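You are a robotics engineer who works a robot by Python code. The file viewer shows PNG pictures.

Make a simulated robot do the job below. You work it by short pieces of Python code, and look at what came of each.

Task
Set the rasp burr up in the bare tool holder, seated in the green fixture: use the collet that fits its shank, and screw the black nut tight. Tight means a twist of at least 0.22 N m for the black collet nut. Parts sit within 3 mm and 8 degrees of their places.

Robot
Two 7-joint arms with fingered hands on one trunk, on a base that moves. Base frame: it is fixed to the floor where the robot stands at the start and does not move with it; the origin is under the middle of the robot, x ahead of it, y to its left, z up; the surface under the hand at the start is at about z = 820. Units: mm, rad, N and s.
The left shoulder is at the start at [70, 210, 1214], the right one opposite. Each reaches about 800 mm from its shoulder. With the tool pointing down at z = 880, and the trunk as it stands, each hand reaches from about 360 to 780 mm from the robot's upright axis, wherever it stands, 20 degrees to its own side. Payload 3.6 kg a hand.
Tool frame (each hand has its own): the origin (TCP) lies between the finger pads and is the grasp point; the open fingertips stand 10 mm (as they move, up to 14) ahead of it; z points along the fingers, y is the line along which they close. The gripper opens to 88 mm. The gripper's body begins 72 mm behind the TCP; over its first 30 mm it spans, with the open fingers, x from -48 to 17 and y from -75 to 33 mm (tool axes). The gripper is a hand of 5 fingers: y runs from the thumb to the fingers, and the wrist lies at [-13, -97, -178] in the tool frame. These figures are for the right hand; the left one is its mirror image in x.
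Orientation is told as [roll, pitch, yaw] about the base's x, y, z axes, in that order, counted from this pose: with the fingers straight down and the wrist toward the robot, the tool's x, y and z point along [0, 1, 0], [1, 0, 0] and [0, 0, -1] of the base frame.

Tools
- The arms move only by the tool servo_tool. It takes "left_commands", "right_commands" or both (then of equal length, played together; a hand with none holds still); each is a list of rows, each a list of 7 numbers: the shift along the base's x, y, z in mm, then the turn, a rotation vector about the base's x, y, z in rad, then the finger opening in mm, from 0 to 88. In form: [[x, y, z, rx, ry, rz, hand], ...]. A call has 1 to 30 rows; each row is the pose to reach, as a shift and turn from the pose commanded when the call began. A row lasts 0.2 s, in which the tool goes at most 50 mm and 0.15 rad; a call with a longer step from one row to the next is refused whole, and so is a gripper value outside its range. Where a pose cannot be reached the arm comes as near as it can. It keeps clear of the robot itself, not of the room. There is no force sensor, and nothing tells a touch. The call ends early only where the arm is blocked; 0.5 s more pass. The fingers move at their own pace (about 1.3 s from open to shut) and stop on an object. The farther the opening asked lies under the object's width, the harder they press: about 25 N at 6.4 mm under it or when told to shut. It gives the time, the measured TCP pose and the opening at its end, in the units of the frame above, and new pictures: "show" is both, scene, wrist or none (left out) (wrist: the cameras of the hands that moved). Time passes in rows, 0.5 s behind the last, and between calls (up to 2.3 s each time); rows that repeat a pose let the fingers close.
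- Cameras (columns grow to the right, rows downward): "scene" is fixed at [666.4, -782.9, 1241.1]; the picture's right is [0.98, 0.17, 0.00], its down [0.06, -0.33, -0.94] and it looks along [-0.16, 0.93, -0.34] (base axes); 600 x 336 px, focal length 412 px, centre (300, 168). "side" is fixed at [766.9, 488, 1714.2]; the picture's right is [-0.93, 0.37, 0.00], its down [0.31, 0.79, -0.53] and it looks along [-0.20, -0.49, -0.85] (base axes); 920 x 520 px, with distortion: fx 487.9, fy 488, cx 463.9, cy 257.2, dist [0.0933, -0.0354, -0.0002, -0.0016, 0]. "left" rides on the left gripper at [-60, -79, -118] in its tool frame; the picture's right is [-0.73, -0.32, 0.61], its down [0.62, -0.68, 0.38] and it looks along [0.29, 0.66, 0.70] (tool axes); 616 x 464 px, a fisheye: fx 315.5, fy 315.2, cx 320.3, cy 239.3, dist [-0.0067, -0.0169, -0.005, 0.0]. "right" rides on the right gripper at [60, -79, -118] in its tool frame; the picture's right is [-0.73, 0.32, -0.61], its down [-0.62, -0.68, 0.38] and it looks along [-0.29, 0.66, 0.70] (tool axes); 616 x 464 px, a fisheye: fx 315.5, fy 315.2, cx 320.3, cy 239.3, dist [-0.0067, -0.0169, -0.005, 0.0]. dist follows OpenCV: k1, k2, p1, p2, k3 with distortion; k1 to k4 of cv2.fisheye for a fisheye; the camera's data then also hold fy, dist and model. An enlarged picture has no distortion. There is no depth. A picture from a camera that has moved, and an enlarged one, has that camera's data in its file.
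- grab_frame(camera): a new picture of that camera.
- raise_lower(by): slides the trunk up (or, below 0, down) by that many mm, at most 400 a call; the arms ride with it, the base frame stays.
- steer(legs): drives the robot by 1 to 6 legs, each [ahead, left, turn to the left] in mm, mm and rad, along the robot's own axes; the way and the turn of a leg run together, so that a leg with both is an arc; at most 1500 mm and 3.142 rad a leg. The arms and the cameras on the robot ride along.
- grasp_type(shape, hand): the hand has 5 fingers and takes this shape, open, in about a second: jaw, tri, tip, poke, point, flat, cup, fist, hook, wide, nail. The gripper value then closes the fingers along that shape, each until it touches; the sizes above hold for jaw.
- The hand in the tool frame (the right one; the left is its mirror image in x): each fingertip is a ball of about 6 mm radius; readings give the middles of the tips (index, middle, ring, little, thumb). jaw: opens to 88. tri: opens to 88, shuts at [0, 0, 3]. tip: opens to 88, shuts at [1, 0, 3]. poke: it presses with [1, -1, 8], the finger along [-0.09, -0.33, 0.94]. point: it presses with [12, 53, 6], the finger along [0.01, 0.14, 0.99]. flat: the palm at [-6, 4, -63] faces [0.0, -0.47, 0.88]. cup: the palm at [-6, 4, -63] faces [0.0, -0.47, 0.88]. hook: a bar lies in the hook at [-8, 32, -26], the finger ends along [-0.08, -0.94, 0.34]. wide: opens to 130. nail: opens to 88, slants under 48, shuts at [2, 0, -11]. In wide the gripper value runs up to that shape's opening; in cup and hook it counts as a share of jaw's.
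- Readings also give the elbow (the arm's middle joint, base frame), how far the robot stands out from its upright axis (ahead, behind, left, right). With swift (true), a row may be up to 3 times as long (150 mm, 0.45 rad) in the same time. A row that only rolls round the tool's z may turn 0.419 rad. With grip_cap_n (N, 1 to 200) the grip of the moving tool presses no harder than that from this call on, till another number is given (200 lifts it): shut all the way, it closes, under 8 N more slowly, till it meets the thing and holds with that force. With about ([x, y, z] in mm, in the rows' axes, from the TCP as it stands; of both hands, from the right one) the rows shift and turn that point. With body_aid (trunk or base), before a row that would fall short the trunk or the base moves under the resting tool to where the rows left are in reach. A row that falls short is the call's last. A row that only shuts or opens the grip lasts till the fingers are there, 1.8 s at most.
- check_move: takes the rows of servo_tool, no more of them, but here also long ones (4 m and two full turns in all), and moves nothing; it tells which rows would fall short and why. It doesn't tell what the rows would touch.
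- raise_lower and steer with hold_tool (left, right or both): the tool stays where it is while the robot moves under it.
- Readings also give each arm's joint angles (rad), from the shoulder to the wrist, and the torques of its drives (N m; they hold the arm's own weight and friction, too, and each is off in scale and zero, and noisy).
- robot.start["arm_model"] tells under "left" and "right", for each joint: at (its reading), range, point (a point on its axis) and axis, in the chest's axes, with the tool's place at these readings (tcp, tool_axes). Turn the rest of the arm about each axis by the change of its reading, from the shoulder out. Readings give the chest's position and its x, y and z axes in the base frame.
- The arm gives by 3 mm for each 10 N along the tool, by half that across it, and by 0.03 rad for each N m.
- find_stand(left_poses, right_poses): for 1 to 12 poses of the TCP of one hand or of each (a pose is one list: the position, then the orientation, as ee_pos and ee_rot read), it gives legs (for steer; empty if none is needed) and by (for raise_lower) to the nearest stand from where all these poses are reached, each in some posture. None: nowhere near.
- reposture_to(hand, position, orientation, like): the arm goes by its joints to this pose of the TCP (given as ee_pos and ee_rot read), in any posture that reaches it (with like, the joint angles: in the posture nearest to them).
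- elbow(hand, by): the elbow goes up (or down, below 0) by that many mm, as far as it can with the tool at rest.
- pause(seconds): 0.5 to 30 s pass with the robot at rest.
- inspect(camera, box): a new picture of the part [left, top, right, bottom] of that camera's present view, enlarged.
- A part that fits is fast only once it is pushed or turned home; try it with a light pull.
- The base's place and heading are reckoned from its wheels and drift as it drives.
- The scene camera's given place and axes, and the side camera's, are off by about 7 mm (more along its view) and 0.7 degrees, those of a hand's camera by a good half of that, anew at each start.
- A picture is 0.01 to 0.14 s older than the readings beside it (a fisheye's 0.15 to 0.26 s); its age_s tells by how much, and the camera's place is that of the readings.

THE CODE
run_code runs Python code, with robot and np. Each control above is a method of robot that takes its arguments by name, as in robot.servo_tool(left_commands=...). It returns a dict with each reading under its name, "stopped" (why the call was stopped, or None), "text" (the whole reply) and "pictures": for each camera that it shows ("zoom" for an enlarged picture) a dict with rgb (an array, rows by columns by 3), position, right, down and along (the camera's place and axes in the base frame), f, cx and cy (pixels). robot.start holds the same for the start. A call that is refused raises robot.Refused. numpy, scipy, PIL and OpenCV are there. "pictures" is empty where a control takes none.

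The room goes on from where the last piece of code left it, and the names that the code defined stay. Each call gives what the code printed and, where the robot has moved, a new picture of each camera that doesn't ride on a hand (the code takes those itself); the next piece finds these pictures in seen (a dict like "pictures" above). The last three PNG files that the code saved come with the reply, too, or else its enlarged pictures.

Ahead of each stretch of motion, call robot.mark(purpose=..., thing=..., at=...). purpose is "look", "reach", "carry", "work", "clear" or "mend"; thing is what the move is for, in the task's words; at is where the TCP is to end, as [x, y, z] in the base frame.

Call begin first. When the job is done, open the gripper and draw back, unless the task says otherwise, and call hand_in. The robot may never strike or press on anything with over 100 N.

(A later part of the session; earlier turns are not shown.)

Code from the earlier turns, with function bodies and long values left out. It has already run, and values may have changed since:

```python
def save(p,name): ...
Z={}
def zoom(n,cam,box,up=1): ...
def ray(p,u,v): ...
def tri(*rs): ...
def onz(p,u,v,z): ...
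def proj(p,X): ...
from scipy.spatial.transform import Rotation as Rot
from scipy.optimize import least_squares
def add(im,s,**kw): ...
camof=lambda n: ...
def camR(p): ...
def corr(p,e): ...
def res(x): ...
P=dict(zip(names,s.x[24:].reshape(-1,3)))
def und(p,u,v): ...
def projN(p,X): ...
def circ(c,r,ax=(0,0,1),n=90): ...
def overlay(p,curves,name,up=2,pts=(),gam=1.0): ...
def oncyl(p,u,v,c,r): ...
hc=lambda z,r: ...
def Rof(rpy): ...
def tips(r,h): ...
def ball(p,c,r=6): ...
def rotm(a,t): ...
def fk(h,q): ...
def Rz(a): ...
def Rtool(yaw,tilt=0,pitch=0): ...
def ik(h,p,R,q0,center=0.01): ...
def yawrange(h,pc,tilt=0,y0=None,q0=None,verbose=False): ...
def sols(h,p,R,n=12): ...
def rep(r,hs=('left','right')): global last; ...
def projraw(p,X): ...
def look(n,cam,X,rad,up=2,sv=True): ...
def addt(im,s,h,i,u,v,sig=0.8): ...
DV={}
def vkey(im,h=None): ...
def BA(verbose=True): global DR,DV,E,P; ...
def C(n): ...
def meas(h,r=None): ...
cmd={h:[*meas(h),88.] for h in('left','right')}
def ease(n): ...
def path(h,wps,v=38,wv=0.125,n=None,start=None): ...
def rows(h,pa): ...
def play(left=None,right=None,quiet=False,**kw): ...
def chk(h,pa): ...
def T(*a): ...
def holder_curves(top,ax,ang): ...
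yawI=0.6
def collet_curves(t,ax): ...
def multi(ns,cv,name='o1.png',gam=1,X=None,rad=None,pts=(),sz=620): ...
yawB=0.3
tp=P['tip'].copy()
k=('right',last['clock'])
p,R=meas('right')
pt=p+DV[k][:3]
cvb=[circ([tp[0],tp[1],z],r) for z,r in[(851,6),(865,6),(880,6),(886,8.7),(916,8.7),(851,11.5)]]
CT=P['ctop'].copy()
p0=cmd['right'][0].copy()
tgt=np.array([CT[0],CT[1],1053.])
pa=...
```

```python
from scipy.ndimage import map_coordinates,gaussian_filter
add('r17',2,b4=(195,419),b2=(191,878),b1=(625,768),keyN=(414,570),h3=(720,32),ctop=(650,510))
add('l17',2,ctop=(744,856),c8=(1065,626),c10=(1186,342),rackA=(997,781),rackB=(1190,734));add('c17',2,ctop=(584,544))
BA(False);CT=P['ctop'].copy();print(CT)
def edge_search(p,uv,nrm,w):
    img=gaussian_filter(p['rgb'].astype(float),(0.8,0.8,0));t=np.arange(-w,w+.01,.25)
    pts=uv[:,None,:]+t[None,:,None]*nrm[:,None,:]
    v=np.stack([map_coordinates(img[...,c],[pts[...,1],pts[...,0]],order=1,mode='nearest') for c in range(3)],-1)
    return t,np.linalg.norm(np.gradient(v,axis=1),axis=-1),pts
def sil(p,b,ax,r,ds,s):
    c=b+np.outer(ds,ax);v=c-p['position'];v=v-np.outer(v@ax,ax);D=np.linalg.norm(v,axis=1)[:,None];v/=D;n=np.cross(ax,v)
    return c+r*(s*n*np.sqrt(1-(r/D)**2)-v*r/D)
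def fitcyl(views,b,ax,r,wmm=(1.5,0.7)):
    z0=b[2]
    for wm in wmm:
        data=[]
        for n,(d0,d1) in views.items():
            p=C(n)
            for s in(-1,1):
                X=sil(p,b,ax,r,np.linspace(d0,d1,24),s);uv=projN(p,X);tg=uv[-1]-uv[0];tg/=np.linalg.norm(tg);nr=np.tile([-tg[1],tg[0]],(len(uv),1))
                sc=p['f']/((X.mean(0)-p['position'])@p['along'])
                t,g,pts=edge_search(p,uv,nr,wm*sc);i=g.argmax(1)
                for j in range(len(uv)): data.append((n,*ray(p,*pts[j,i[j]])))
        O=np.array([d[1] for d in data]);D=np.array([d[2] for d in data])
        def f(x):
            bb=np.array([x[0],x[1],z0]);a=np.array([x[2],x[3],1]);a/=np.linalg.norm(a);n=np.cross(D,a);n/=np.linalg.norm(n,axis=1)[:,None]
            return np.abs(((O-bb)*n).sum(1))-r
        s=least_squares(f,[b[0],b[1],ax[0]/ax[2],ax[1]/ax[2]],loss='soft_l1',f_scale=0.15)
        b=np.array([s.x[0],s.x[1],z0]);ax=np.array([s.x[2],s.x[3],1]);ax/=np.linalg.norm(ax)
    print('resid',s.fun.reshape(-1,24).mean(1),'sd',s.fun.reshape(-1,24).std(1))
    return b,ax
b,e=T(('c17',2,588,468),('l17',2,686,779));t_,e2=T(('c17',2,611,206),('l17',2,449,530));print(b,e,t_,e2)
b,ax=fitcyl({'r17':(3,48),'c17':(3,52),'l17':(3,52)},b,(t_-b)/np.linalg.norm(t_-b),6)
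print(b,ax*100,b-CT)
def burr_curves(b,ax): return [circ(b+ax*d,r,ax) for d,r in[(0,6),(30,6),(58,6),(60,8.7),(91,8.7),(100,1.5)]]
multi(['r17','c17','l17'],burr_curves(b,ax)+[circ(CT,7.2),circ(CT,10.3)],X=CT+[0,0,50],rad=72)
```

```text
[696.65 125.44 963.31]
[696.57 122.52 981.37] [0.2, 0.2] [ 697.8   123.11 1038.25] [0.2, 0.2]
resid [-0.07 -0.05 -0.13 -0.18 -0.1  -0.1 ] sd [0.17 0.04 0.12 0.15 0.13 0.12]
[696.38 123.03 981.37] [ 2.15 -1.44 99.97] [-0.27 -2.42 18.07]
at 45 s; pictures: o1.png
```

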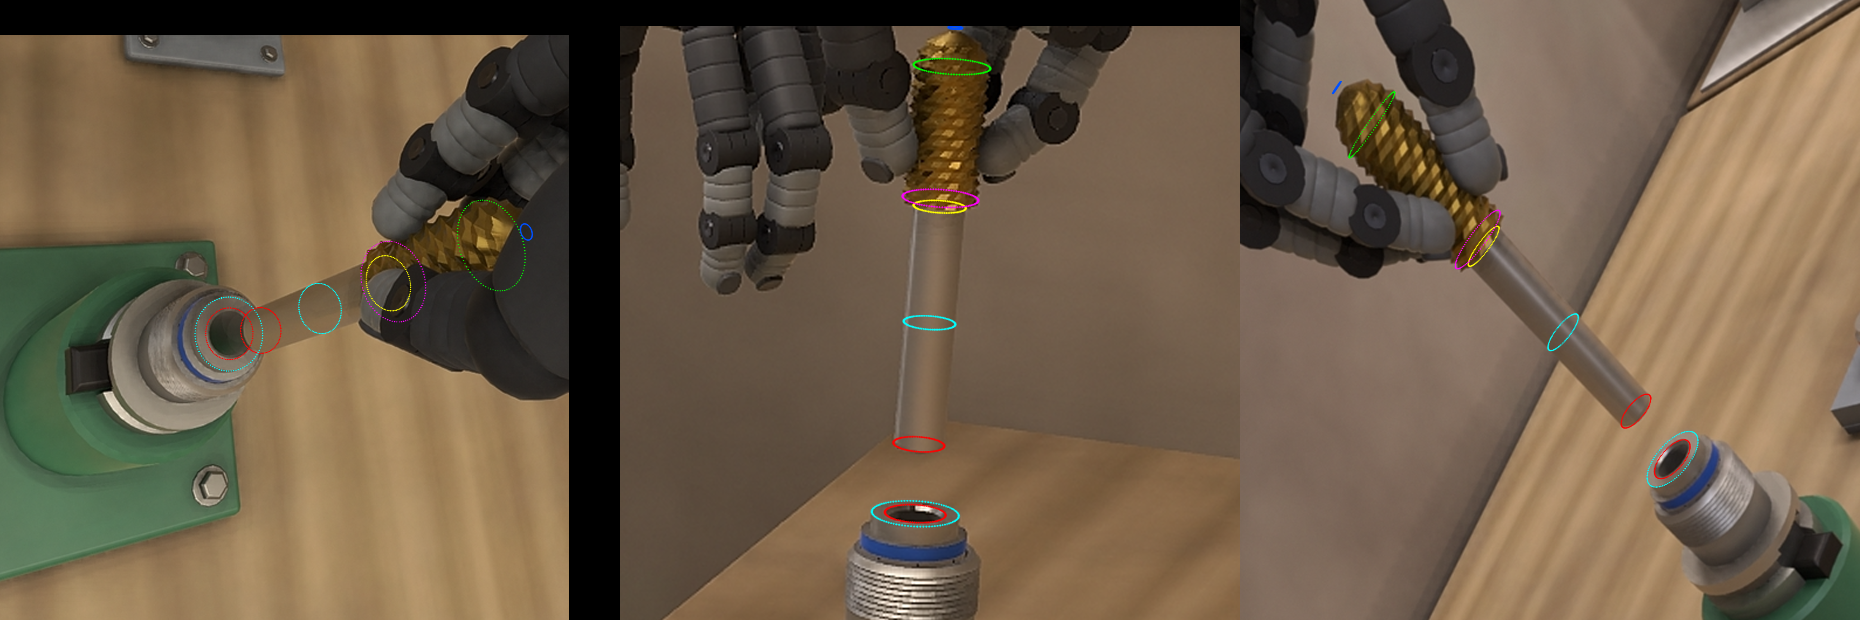

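```python
def align(h,pt,ax,pt2,ax2):
    """commanded pose that takes the held point pt / axis ax to pt2 / ax2"""
    ax2=np.array(ax2,float)/np.linalg.norm(ax2);dR=Rot.from_rotvec(np.cross(ax,ax2)).as_matrix()
    p,_=meas(h);p=p+DV.get((h,last['clock']),np.zeros(6))[:3]
    return cmd[h][0]+(pt2+dR@(p-pt))-p,dR@cmd[h][1]
p1,R1=align('right',b,ax,CT+[0,0,3.0],[0.004,-0.003,1]);print(p1-cmd['right'][0])
play(right=path('right',[(p1,R1,0)],v=6))
look('r18','right',CT+[0,0,10],50)
look('c18','scene',CT+[0,0,20],42)
look('l18','left',CT+[0,0,15],50)
```

```text
[ -1.02   3.26 -15.08]
stopped None t 46.8 base [210.6, 86.0, 0.002] chest [213.8, 86.4, 1213.7]
right [696.6, 128.8, 1039.8] [-0.02, -0.003, 0.598] w 8.4 q [1.613, 0.424, -1.606, 1.939, 1.038, -1.182, 1.031] 
   tq [10.95, 0.4, 4.9, 0.36, -0.52, 0.31, -0.07] tips [[6.5, 5.7, 2.5], [-11.6, 8.6, 3.0], [-20.0, -3.7, -55.4], [-30.9, -4.0, -58.6], [1.3, -12.8, 1.8]]
  err right [0.85 0.28 1.88] [-0.2   0.21 -0.12] w 8.4
at 47 s; pictures: scene, side, r18.png, c18.png, l18.png
```

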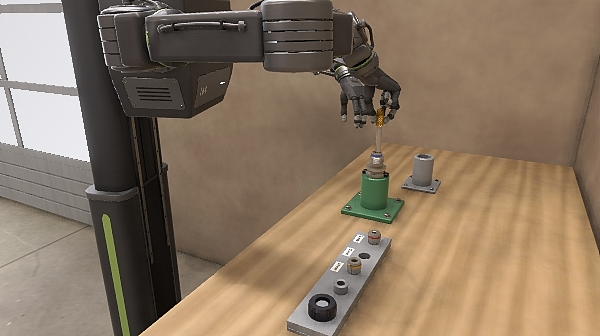

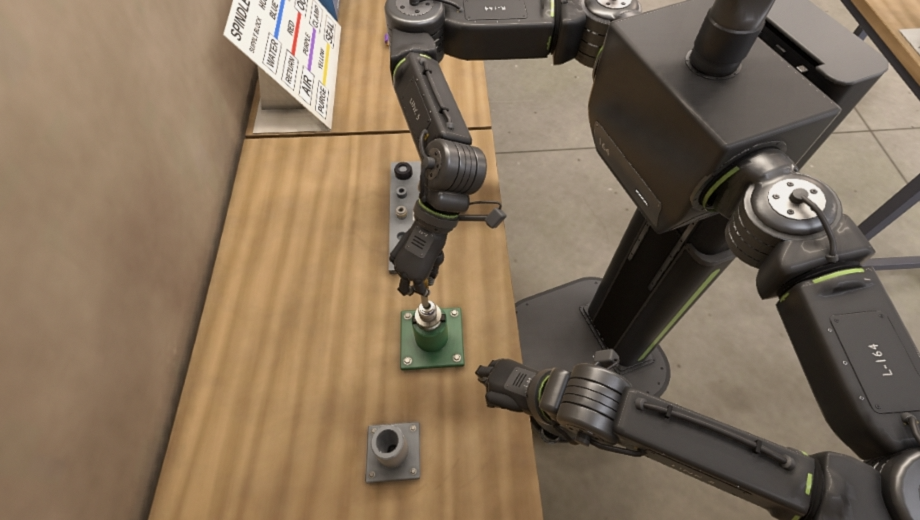

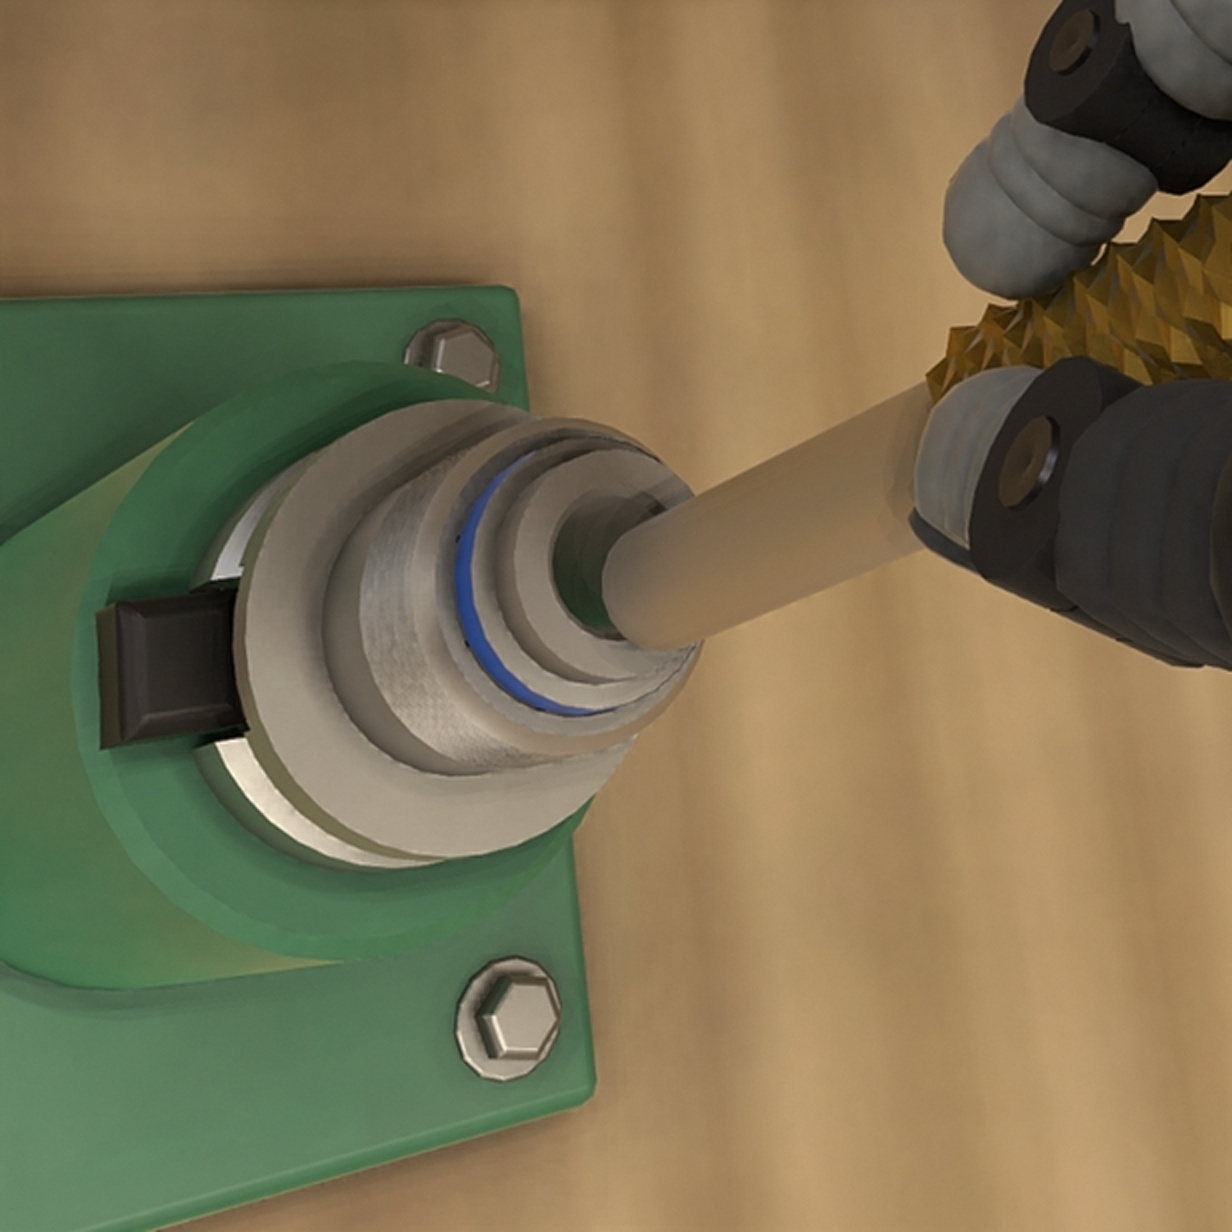

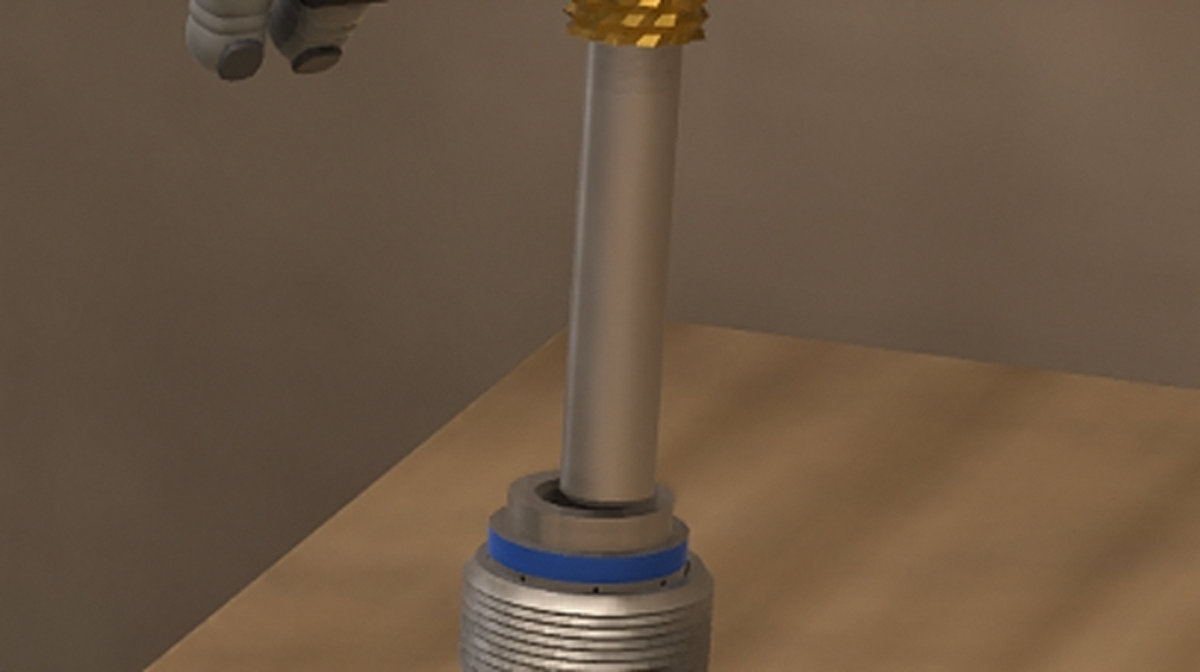

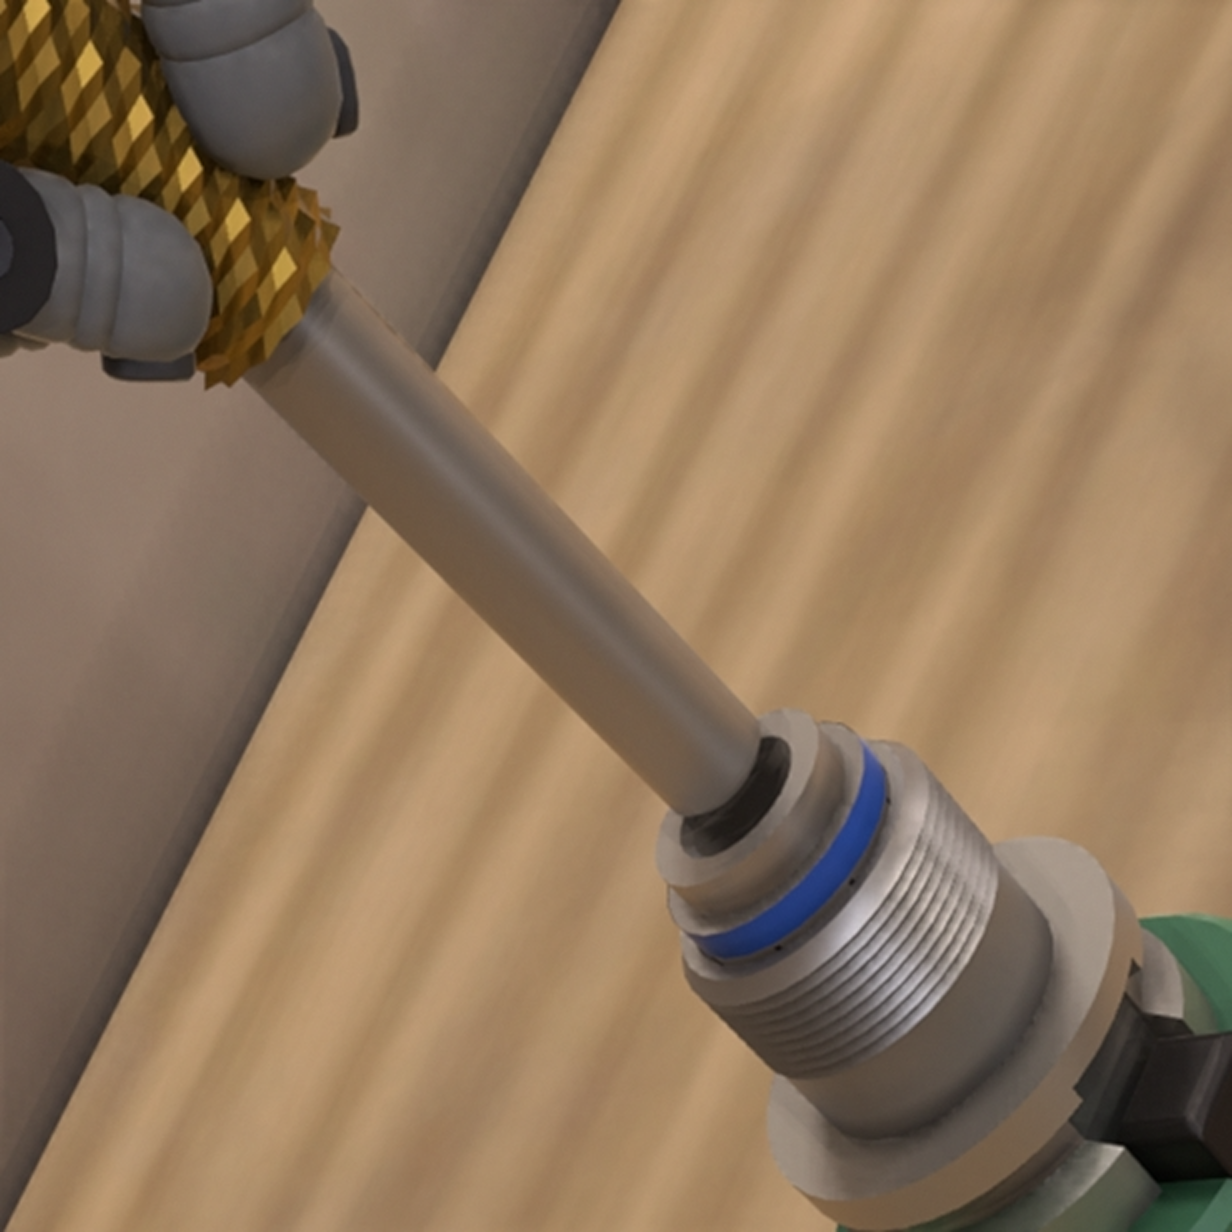

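```python
add('r18',2,b1=(520,1016),keyN=(178,662),ctop=(614,566));add('c18',2,ctop=(591,495));add('l18',2,ctop=(736,796))
BA(False);CT=P['ctop'].copy();print(CT)
b,e=T(('c18',2,608,489),('l18',2,717,772));t_,e2=T(('c18',2,634,43),('l18',2,288,326));print(b,e,t_,e2)
b,ax=fitcyl({'r18':(8,48),'c18':(5,52),'l18':(5,52)},b,(t_-b)/np.linalg.norm(t_-b),5.9)
print(b,ax*100,b-CT)
multi(['r18','c18','l18'],burr_curves(b,ax)+[circ(CT,7.2),circ(CT,10.3)],X=CT+[0,0,5],rad=22)
```

```text
[696.65 125.45 963.18]
[698.71 122.54 964.62] [0.1, 0.1] [ 698.27  125.59 1021.88] [0.4, 0.4]
resid [ 0.05  0.09 -0.01 -0.14  0.02 -0.07] sd [0.12 0.04 0.07 0.15 0.09 0.07]
[698.55 122.06 964.62] [-0.05  4.8  99.88] [ 1.91 -3.38  1.44]
at 47 s; pictures: o1.png
```

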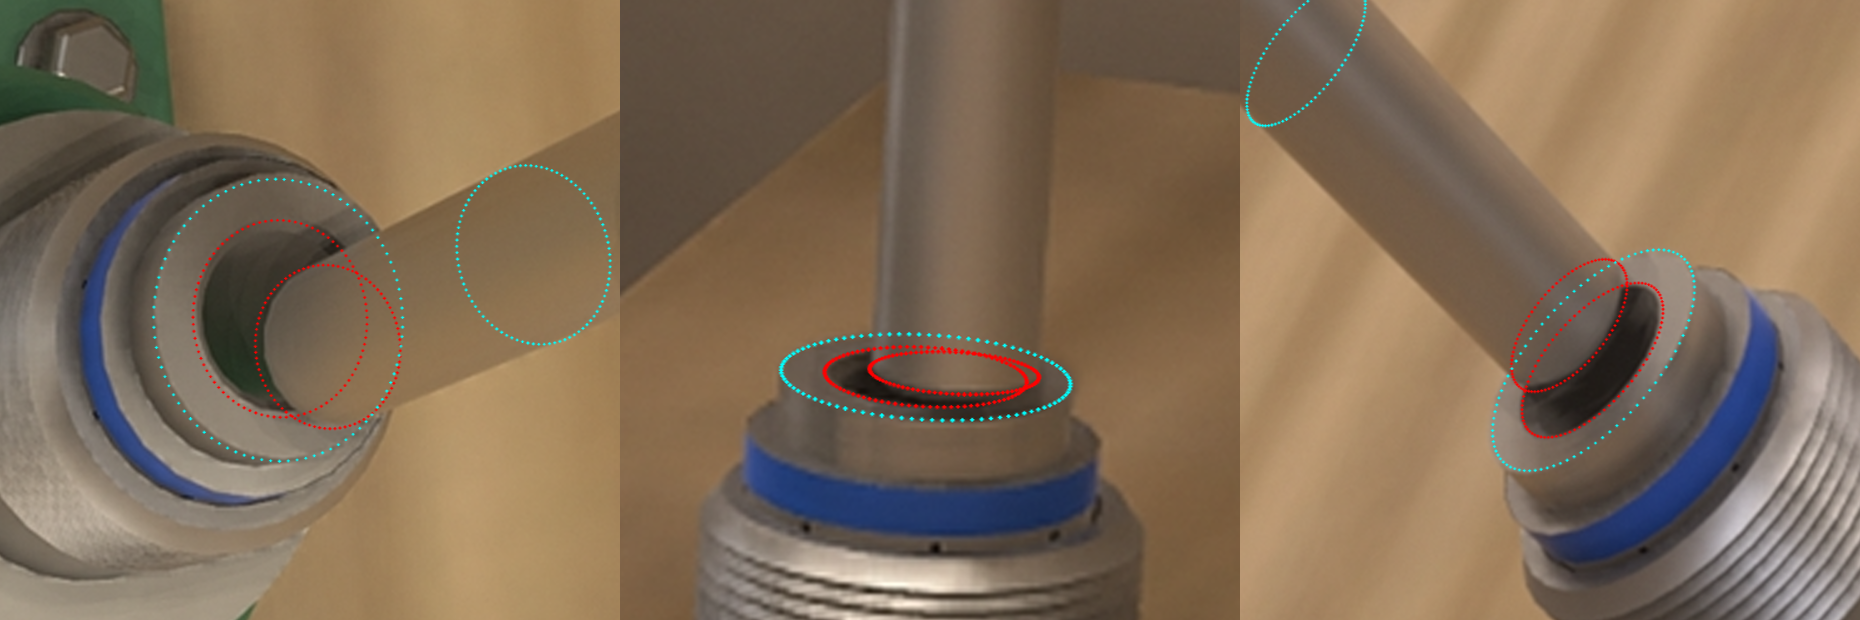

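```python
b=b+ax*0.3
p1,R1=align('right',b,ax,CT+[0,0,2.0],[0.004,-0.003,1]);print(p1-cmd['right'][0])
play(right=path('right',[(p1,R1,0)],n=2))
look('r19','right',CT+[0,0,10],50,sv=False)
look('c19','scene',CT+[0,0,20],42,sv=False)
look('l19','left',CT+[0,0,15],50,sv=False)
def snap(n,curves,wmm=1.5):
    """2D shift (px) that best lays the given static curves on edges; stored in the view's centre"""
    p=C(n);g=gaussian_filter(p['rgb'].astype(float),(0.8,0.8,0));gy,gx=np.gradient(g,axis=(0,1))
    uv=[];nr=[]
    for cv in curves:
        u=projN(p,cv);t=np.gradient(u,axis=0);t/=np.linalg.norm(t,axis=1)[:,None];uv.append(u);nr.append(np.c_[-t[:,1],t[:,0]])
    uv=np.vstack(uv);nr=np.vstack(nr);sc=p['f']/((curves[0].mean(0)-p['position'])@p['along']);best=(-1,0,0)
    for dx in np.arange(-wmm,wmm+.01,.1):
        for dy in np.arange(-wmm,wmm+.01,.1):
            q=[uv[:,1]+dy*sc,uv[:,0]+dx*sc]
            s=np.sqrt(sum((map_coordinates(gx[...,c],q,order=1)*nr[:,0]+map_coordinates(gy[...,c],q,order=1)*nr[:,1])**2 for c in range(3)))
            best=max(best,(np.sqrt(s).mean(),dx,dy))
    Z[n]['cx']+=best[1]*sc;Z[n]['cy']+=best[2]*sc;return np.round(best,2)
def near(n,c,r,span=80):
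    v=C(n)['position']-c;a=np.arctan2(v[1],v[0])+np.radians(np.linspace(-span,span,40));return c+r*np.c_[np.cos(a),np.sin(a),0*a]
def statics(n): return [near(n,CT,10.3,95),near(n,CT-[0,0,4.6],12.6,70),near(n,CT-[0,0,7.9],12.35,70)]
for n in['r19','c19','l19']: print(n,snap(n,statics(n)))
b,ax=fitcyl({'r19':(8,48),'c19':(5,52),'l19':(5,52)},CT+[0,0,2.],np.array([0,0,1.]),5.9,(3,1.5,0.7))
print(b,ax*100,b-CT)
multi(['r19','c19','l19'],burr_curves(b,ax)+[circ(CT,7.2),circ(CT,10.3),circ(CT-[0,0,7.9],12.35)],X=CT+[0,0,10],rad=27)
```

```text
[-1.57 -0.47  0.5 ]
stopped None t 47.7 base [210.5, 86.0, 0.002] chest [213.7, 86.2, 1213.5]
right [694.1, 127.0, 1038.5] [0.026, -0.029, 0.596] w 9.1 q [1.604, 0.457, -1.606, 1.965, 1.026, -1.134, 1.058] 
   tq [11.0, 0.63, 5.03, 0.76, -0.44, 0.36, -0.02] tips [[6.4, 5.6, 2.5], [-11.6, 8.6, 3.0], [-20.0, -3.7, -55.4], [-30.9, -4.0, -58.6], [0.1, -12.4, 1.6]]
  err right [-0.08 -1.05  0.08] [-0.1   0.22 -0.17] w 9.1
r19 [ 3.91 -0.4   0.2 ]
c19 [3.76 0.1  0.1 ]
l19 [ 3.76 -0.4   0.4 ]
resid [ 0.14 -0.02 -0.16  0.08 -0.2   0.11] sd [0.23 0.14 0.12 0.08 0.08 0.03]
[696.11 126.75 965.18] [ 0.85 -3.7  99.93] [-0.54  1.3   2.  ]
at 48 s; pictures: scene, side, o1.png
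```

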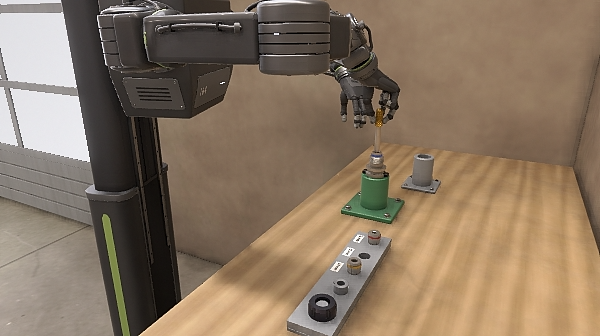

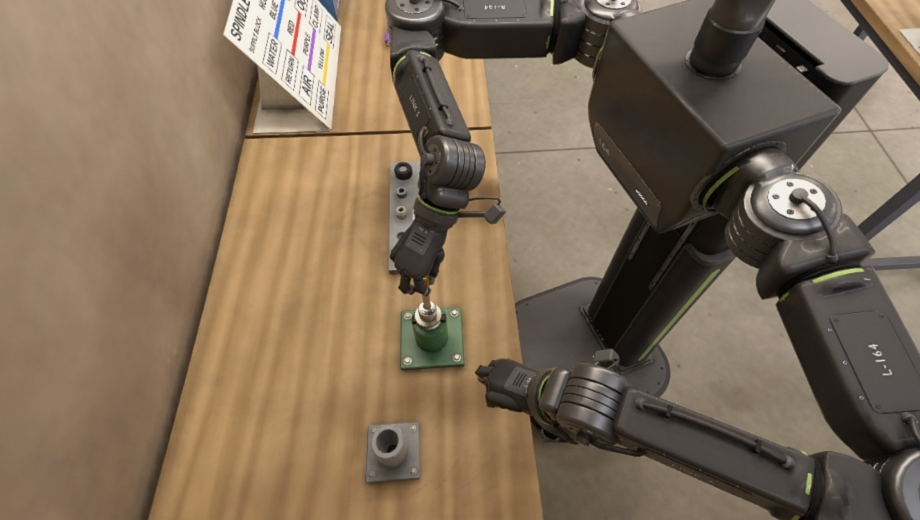

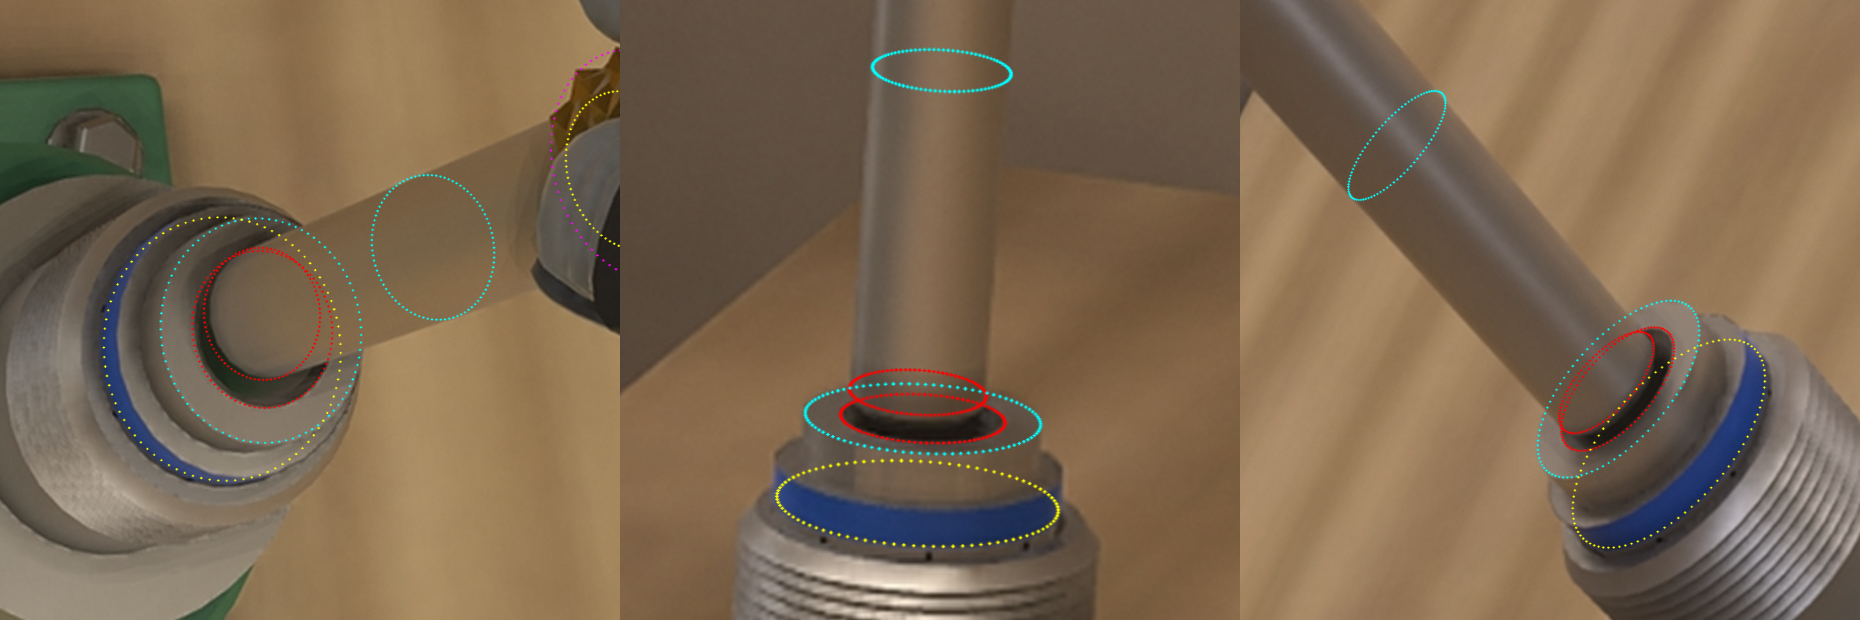

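```python
def measure_shank(tag,z,rng_=(5,52),show=True):
    look('r'+tag,'right',CT+[0,0,10],50,sv=False);look('c'+tag,'scene',CT+[0,0,20],42,sv=False);look('l'+tag,'left',CT+[0,0,15],50,sv=False)
    ns=[c+tag for c in 'rcl']
    for n in ns: print(n,snap(n,statics(n)),Z[n]['position'])
    b,ax=fitcyl({ns[0]:(rng_[0]+3,rng_[1]-4),ns[1]:rng_,ns[2]:rng_},CT+[0,0,z],np.array([0,0,1.]),5.9,(3,1.5,0.7))
    print(b,ax*100,b-CT)
    if show: multi(ns,burr_curves(b,ax)+[circ(CT,7.2),circ(CT,10.3),circ(CT-[0,0,7.9],12.35)],X=CT+[0,0,10],rad=27)
    return b,ax
print(Z['r19']['position'])
b,ax=measure_shank('20',2.)
r=robot.grab_frame(camera='right');print(r['text'][:900])
look('l20g','left',CT+[0,0,75],40)
look('s20g','side',CT+[0,0,60],50,up=1)
```

```text
[ 594.5  129.1 1155.6]
r20 [ 4.13 -0.4   0.2 ] [ 594.5  129.1 1155.6]
c20 [3.76 0.1  0.1 ] [ 666.4 -782.9 1241.1]
l20 [ 3.64 -0.4   0.4 ] [ 535.5  346.4 1103.2]
resid [ 0.13 -0.01 -0.14  0.05 -0.18  0.1 ] sd [0.24 0.14 0.11 0.23 0.07 0.05]
[696.05 126.76 965.18] [ 1.09 -3.78 99.92] [-0.59  1.32  2.  ]
taken
at 48 s; pictures: o1.png, l20g.png, s20g.png
```

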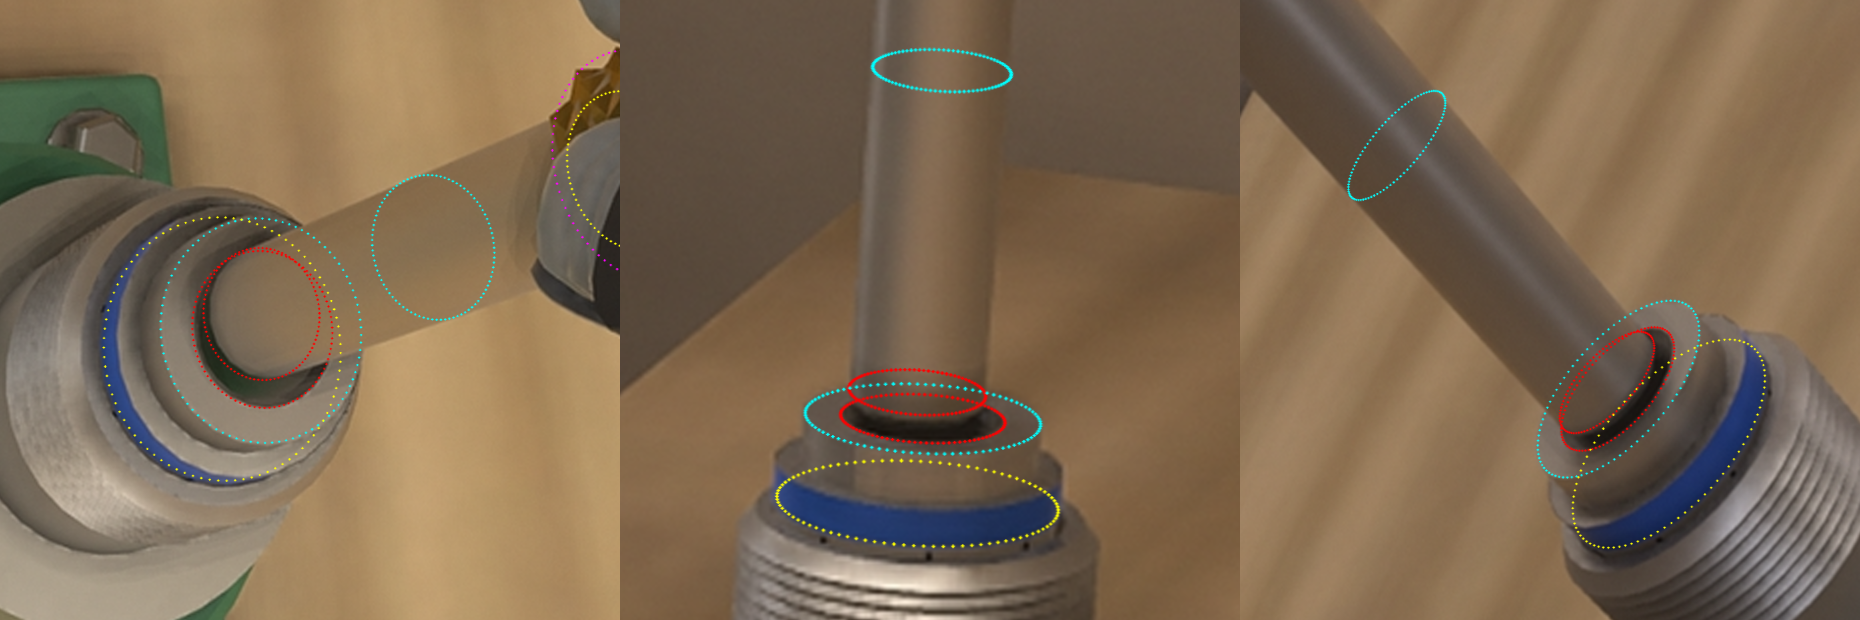

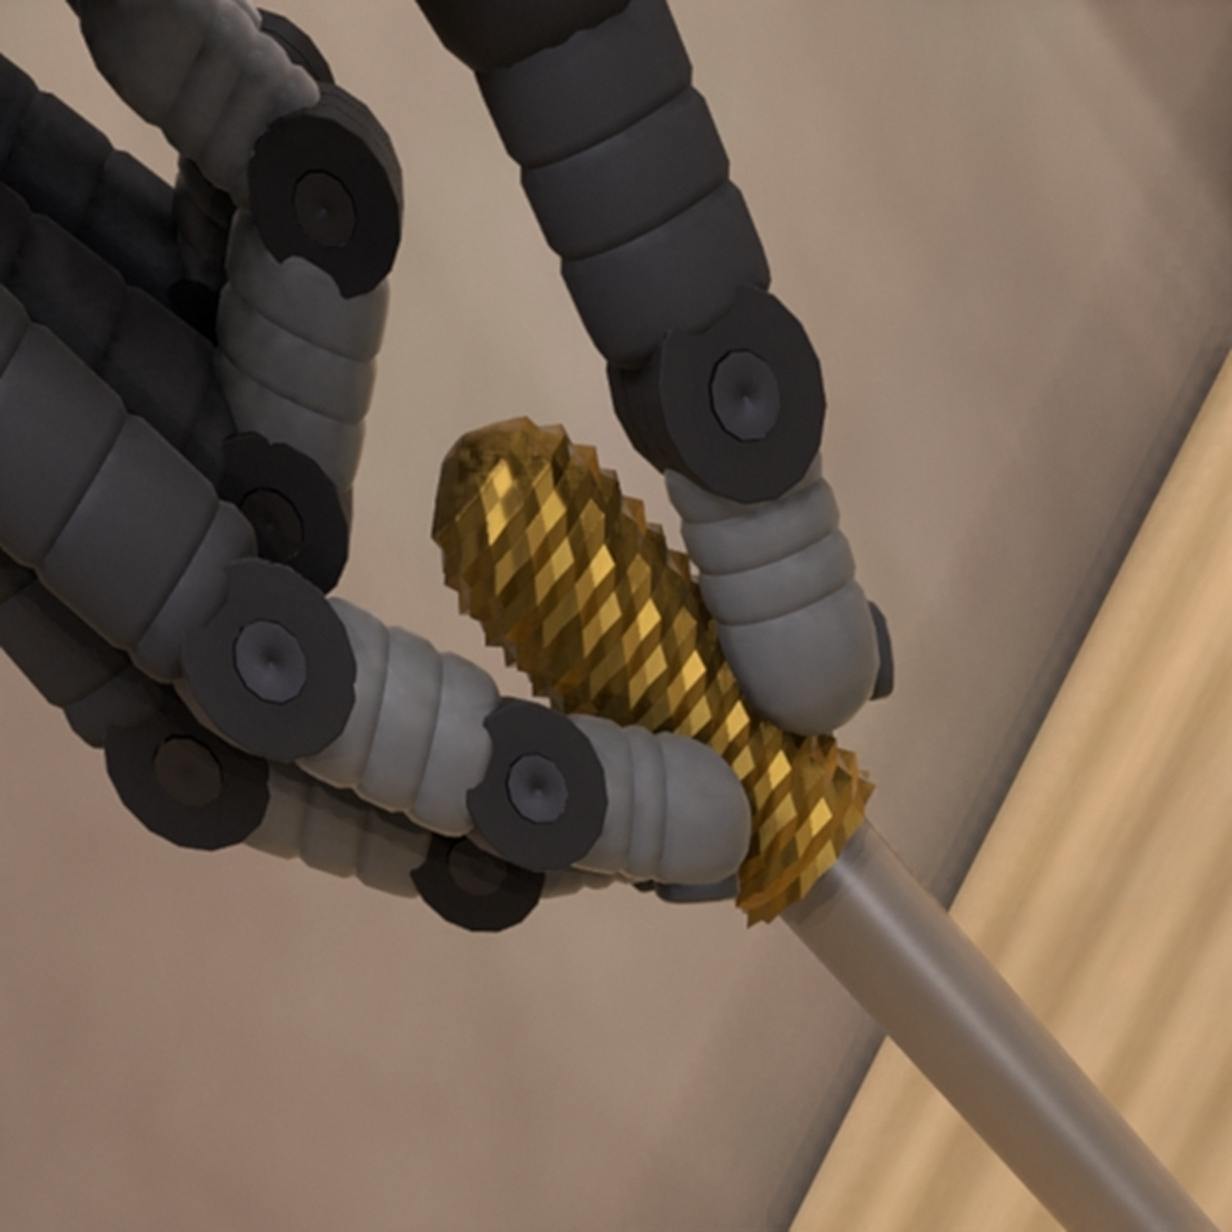

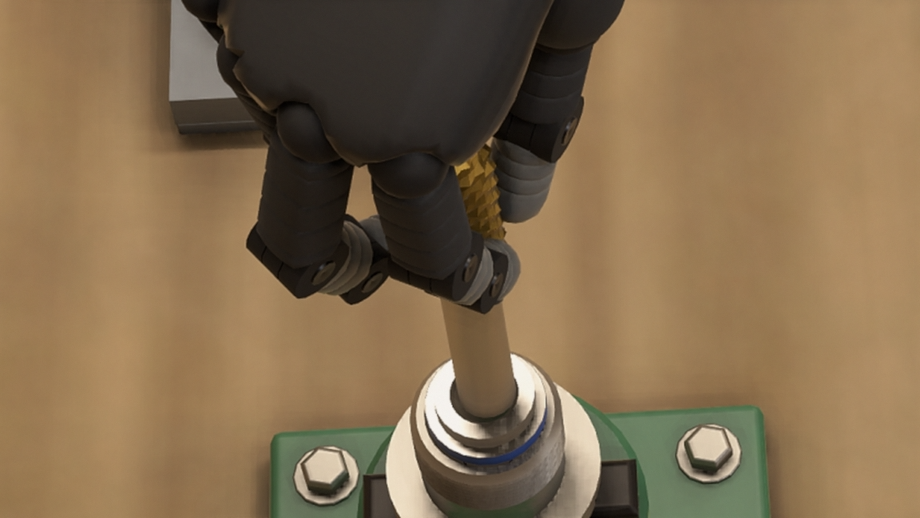

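```python
p0,R1,_=cmd['right'];p0=p0.copy()
pa=[(p0+[0.5,-1.0,-0.7],R1,0),(p0+[0.5,-1.0,-3.5],R1,0),(p0+[0.3,-0.3,-6.5],R1,0)]
play(right=pa)
b,ax=measure_shank('21',0.,(5,46))
```

```text
stopped None t 48.6 base [210.5, 86.0, 0.002] chest [213.8, 86.5, 1213.6]
right [694.9, 129.7, 1031.1] [0.027, -0.029, 0.595] w 7.6 q [1.59, 0.456, -1.613, 1.96, 1.011, -1.127, 1.059] 
   tq [10.7, 0.16, 4.79, 0.35, -0.53, 0.32, -0.04] tips [[7.8, 4.3, 3.5], [-11.6, 8.6, 3.0], [-20.0, -3.7, -55.4], [-30.9, -4.0, -58.6], [-1.8, -12.6, 2.1]]
  err right [ 0.42  1.95 -0.82] [-0.06  0.25 -0.22] w 7.6
r21 [ 4.07 -1.   -1.5 ] [ 595.2  131.2 1148.8]
c21 [3.78 0.1  0.1 ] [ 666.4 -782.9 1241.1]
l21 [ 3.71 -0.4   0.5 ] [ 535.6  346.6 1103.1]
resid [ 0.05  0.02 -0.03 -0.01 -0.02  0.01] sd [0.2  0.03 0.1  0.1  0.04 0.07]
[696.92 125.03 963.18] [ 0.34 -1.56 99.99] [ 0.28 -0.42  0.  ]
at 49 s; pictures: scene, side, o1.png
```

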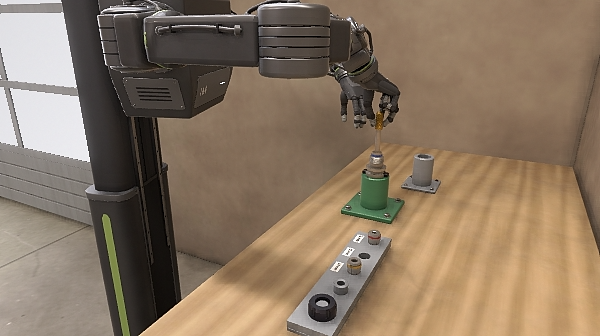

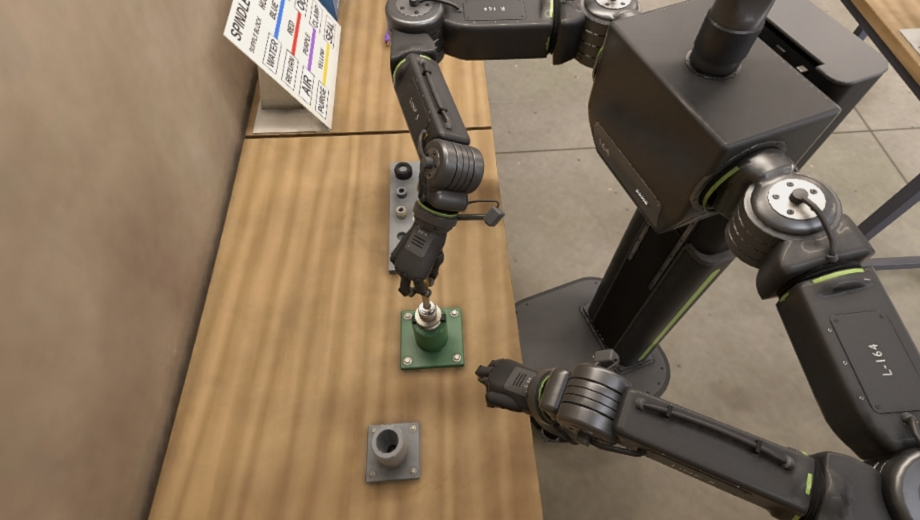

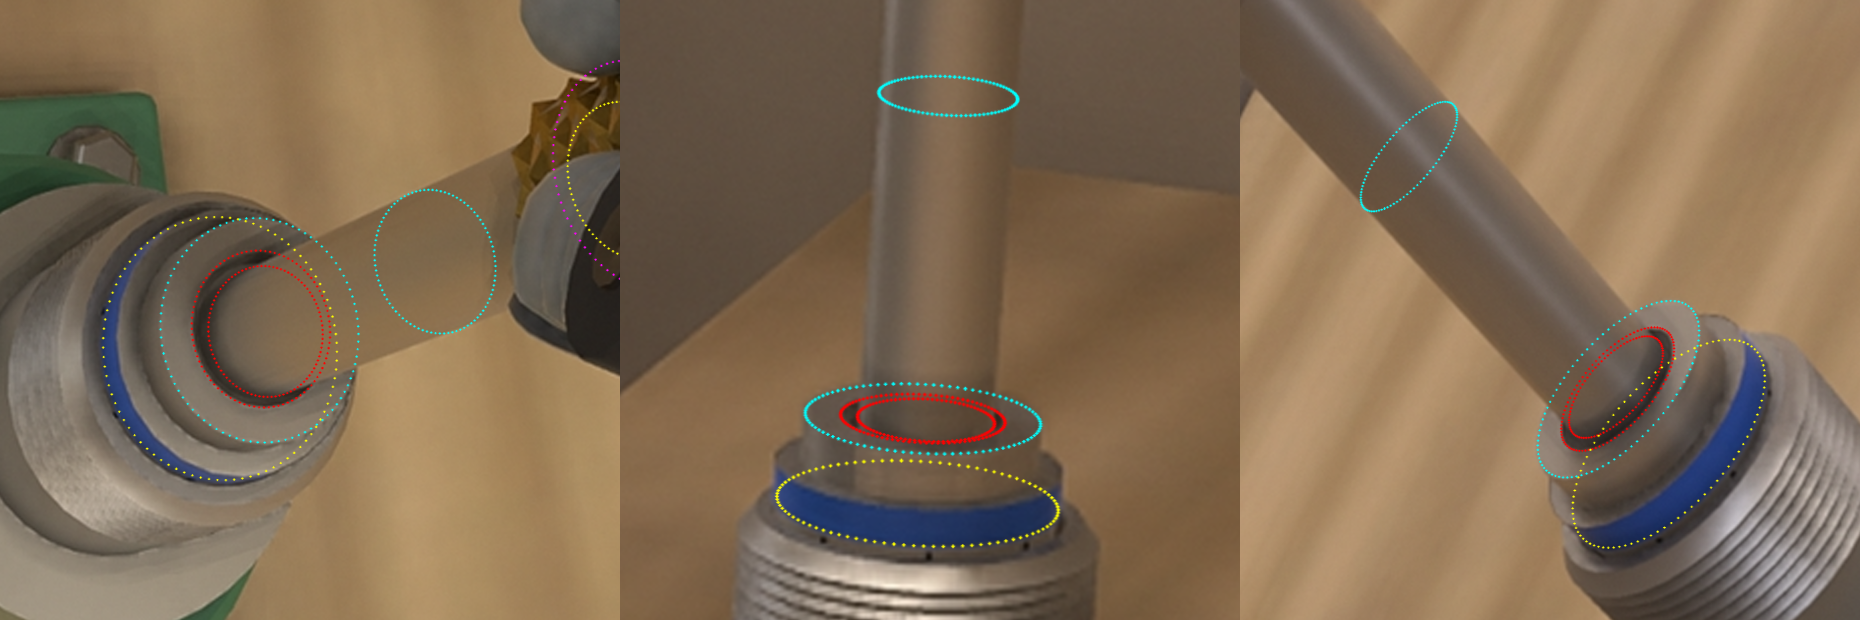

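```python
TOP=P['top'].copy();H=P['hold']
def circfit(views,c0):
    def f(x):
        r=[]
        for n,s,c,pts in views:
            for u,v in pts: X=onz(C(n),(u+.5)/s-.5,(v+.5)/s-.5,c[2]-x[0]);r.append(np.linalg.norm(X[:2]-c[:2])-x[1])
        return r
    s=least_squares(f,c0);return s.x,s.fun
print(circfit([('s_hold',1,H,[(361,178),(372,146),(400,134),(425,142),(366,198)]),('s8',1,TOP,[(409,256),(425,227),(458,215),(492,224),(507,240)]),('r12',2,TOP,[(645,463),(678,482),(695,520),(688,556)]),('l2_hold',2,H,[(405,470),(418,432),(447,413),(412,505)])],[28,9]))
```

```text
(array([23.44,  9.19]), array([ 0.01,  0.06, -0.28,  0.08,  0.54, -0.22, -0.11, -0.33, -0.22,  0.  ,  0.47,  0.88,  0.78, -0.04, -0.4 , -0.1 , -0.42, -0.71]))
at 49 s; pictures: none, as the robot has not moved
```

```python
p0,R1,_=cmd['right'];p0=p0.copy()
pa=path('right',[(p0+[-0.3,0.8,-12],R1,0),(p0+[-0.3,0.8,-31],R1,0)],v=6.5)
play(right=pa)
look('c22','scene',CT+[0,0,30],48)
look('l22','left',CT+[0,0,25],55)
```

```text
stopped None t 50.6 base [210.6, 86.0, 0.002] chest [211.7, 85.6, 1213.7]
right [694.2, 128.9, 1004.7] [0.025, -0.033, 0.596] w 6.7 q [1.531, 0.452, -1.642, 1.953, 0.929, -1.101, 1.082] 
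   tq [8.53, -0.05, 2.01, 1.41, 0.11, -0.07, -0.06] tips [[6.4, 3.2, 2.3], [-5.7, 11.2, 2.4], [-20.0, -3.7, -55.4], [-30.9, -4.0, -58.6], [-2.9, -13.3, 2.6]]
  err right [0.02 0.35 3.78] [-0.02 -0.01 -0.17] w 6.7
at 51 s; pictures: scene, side, c22.png, l22.png
```

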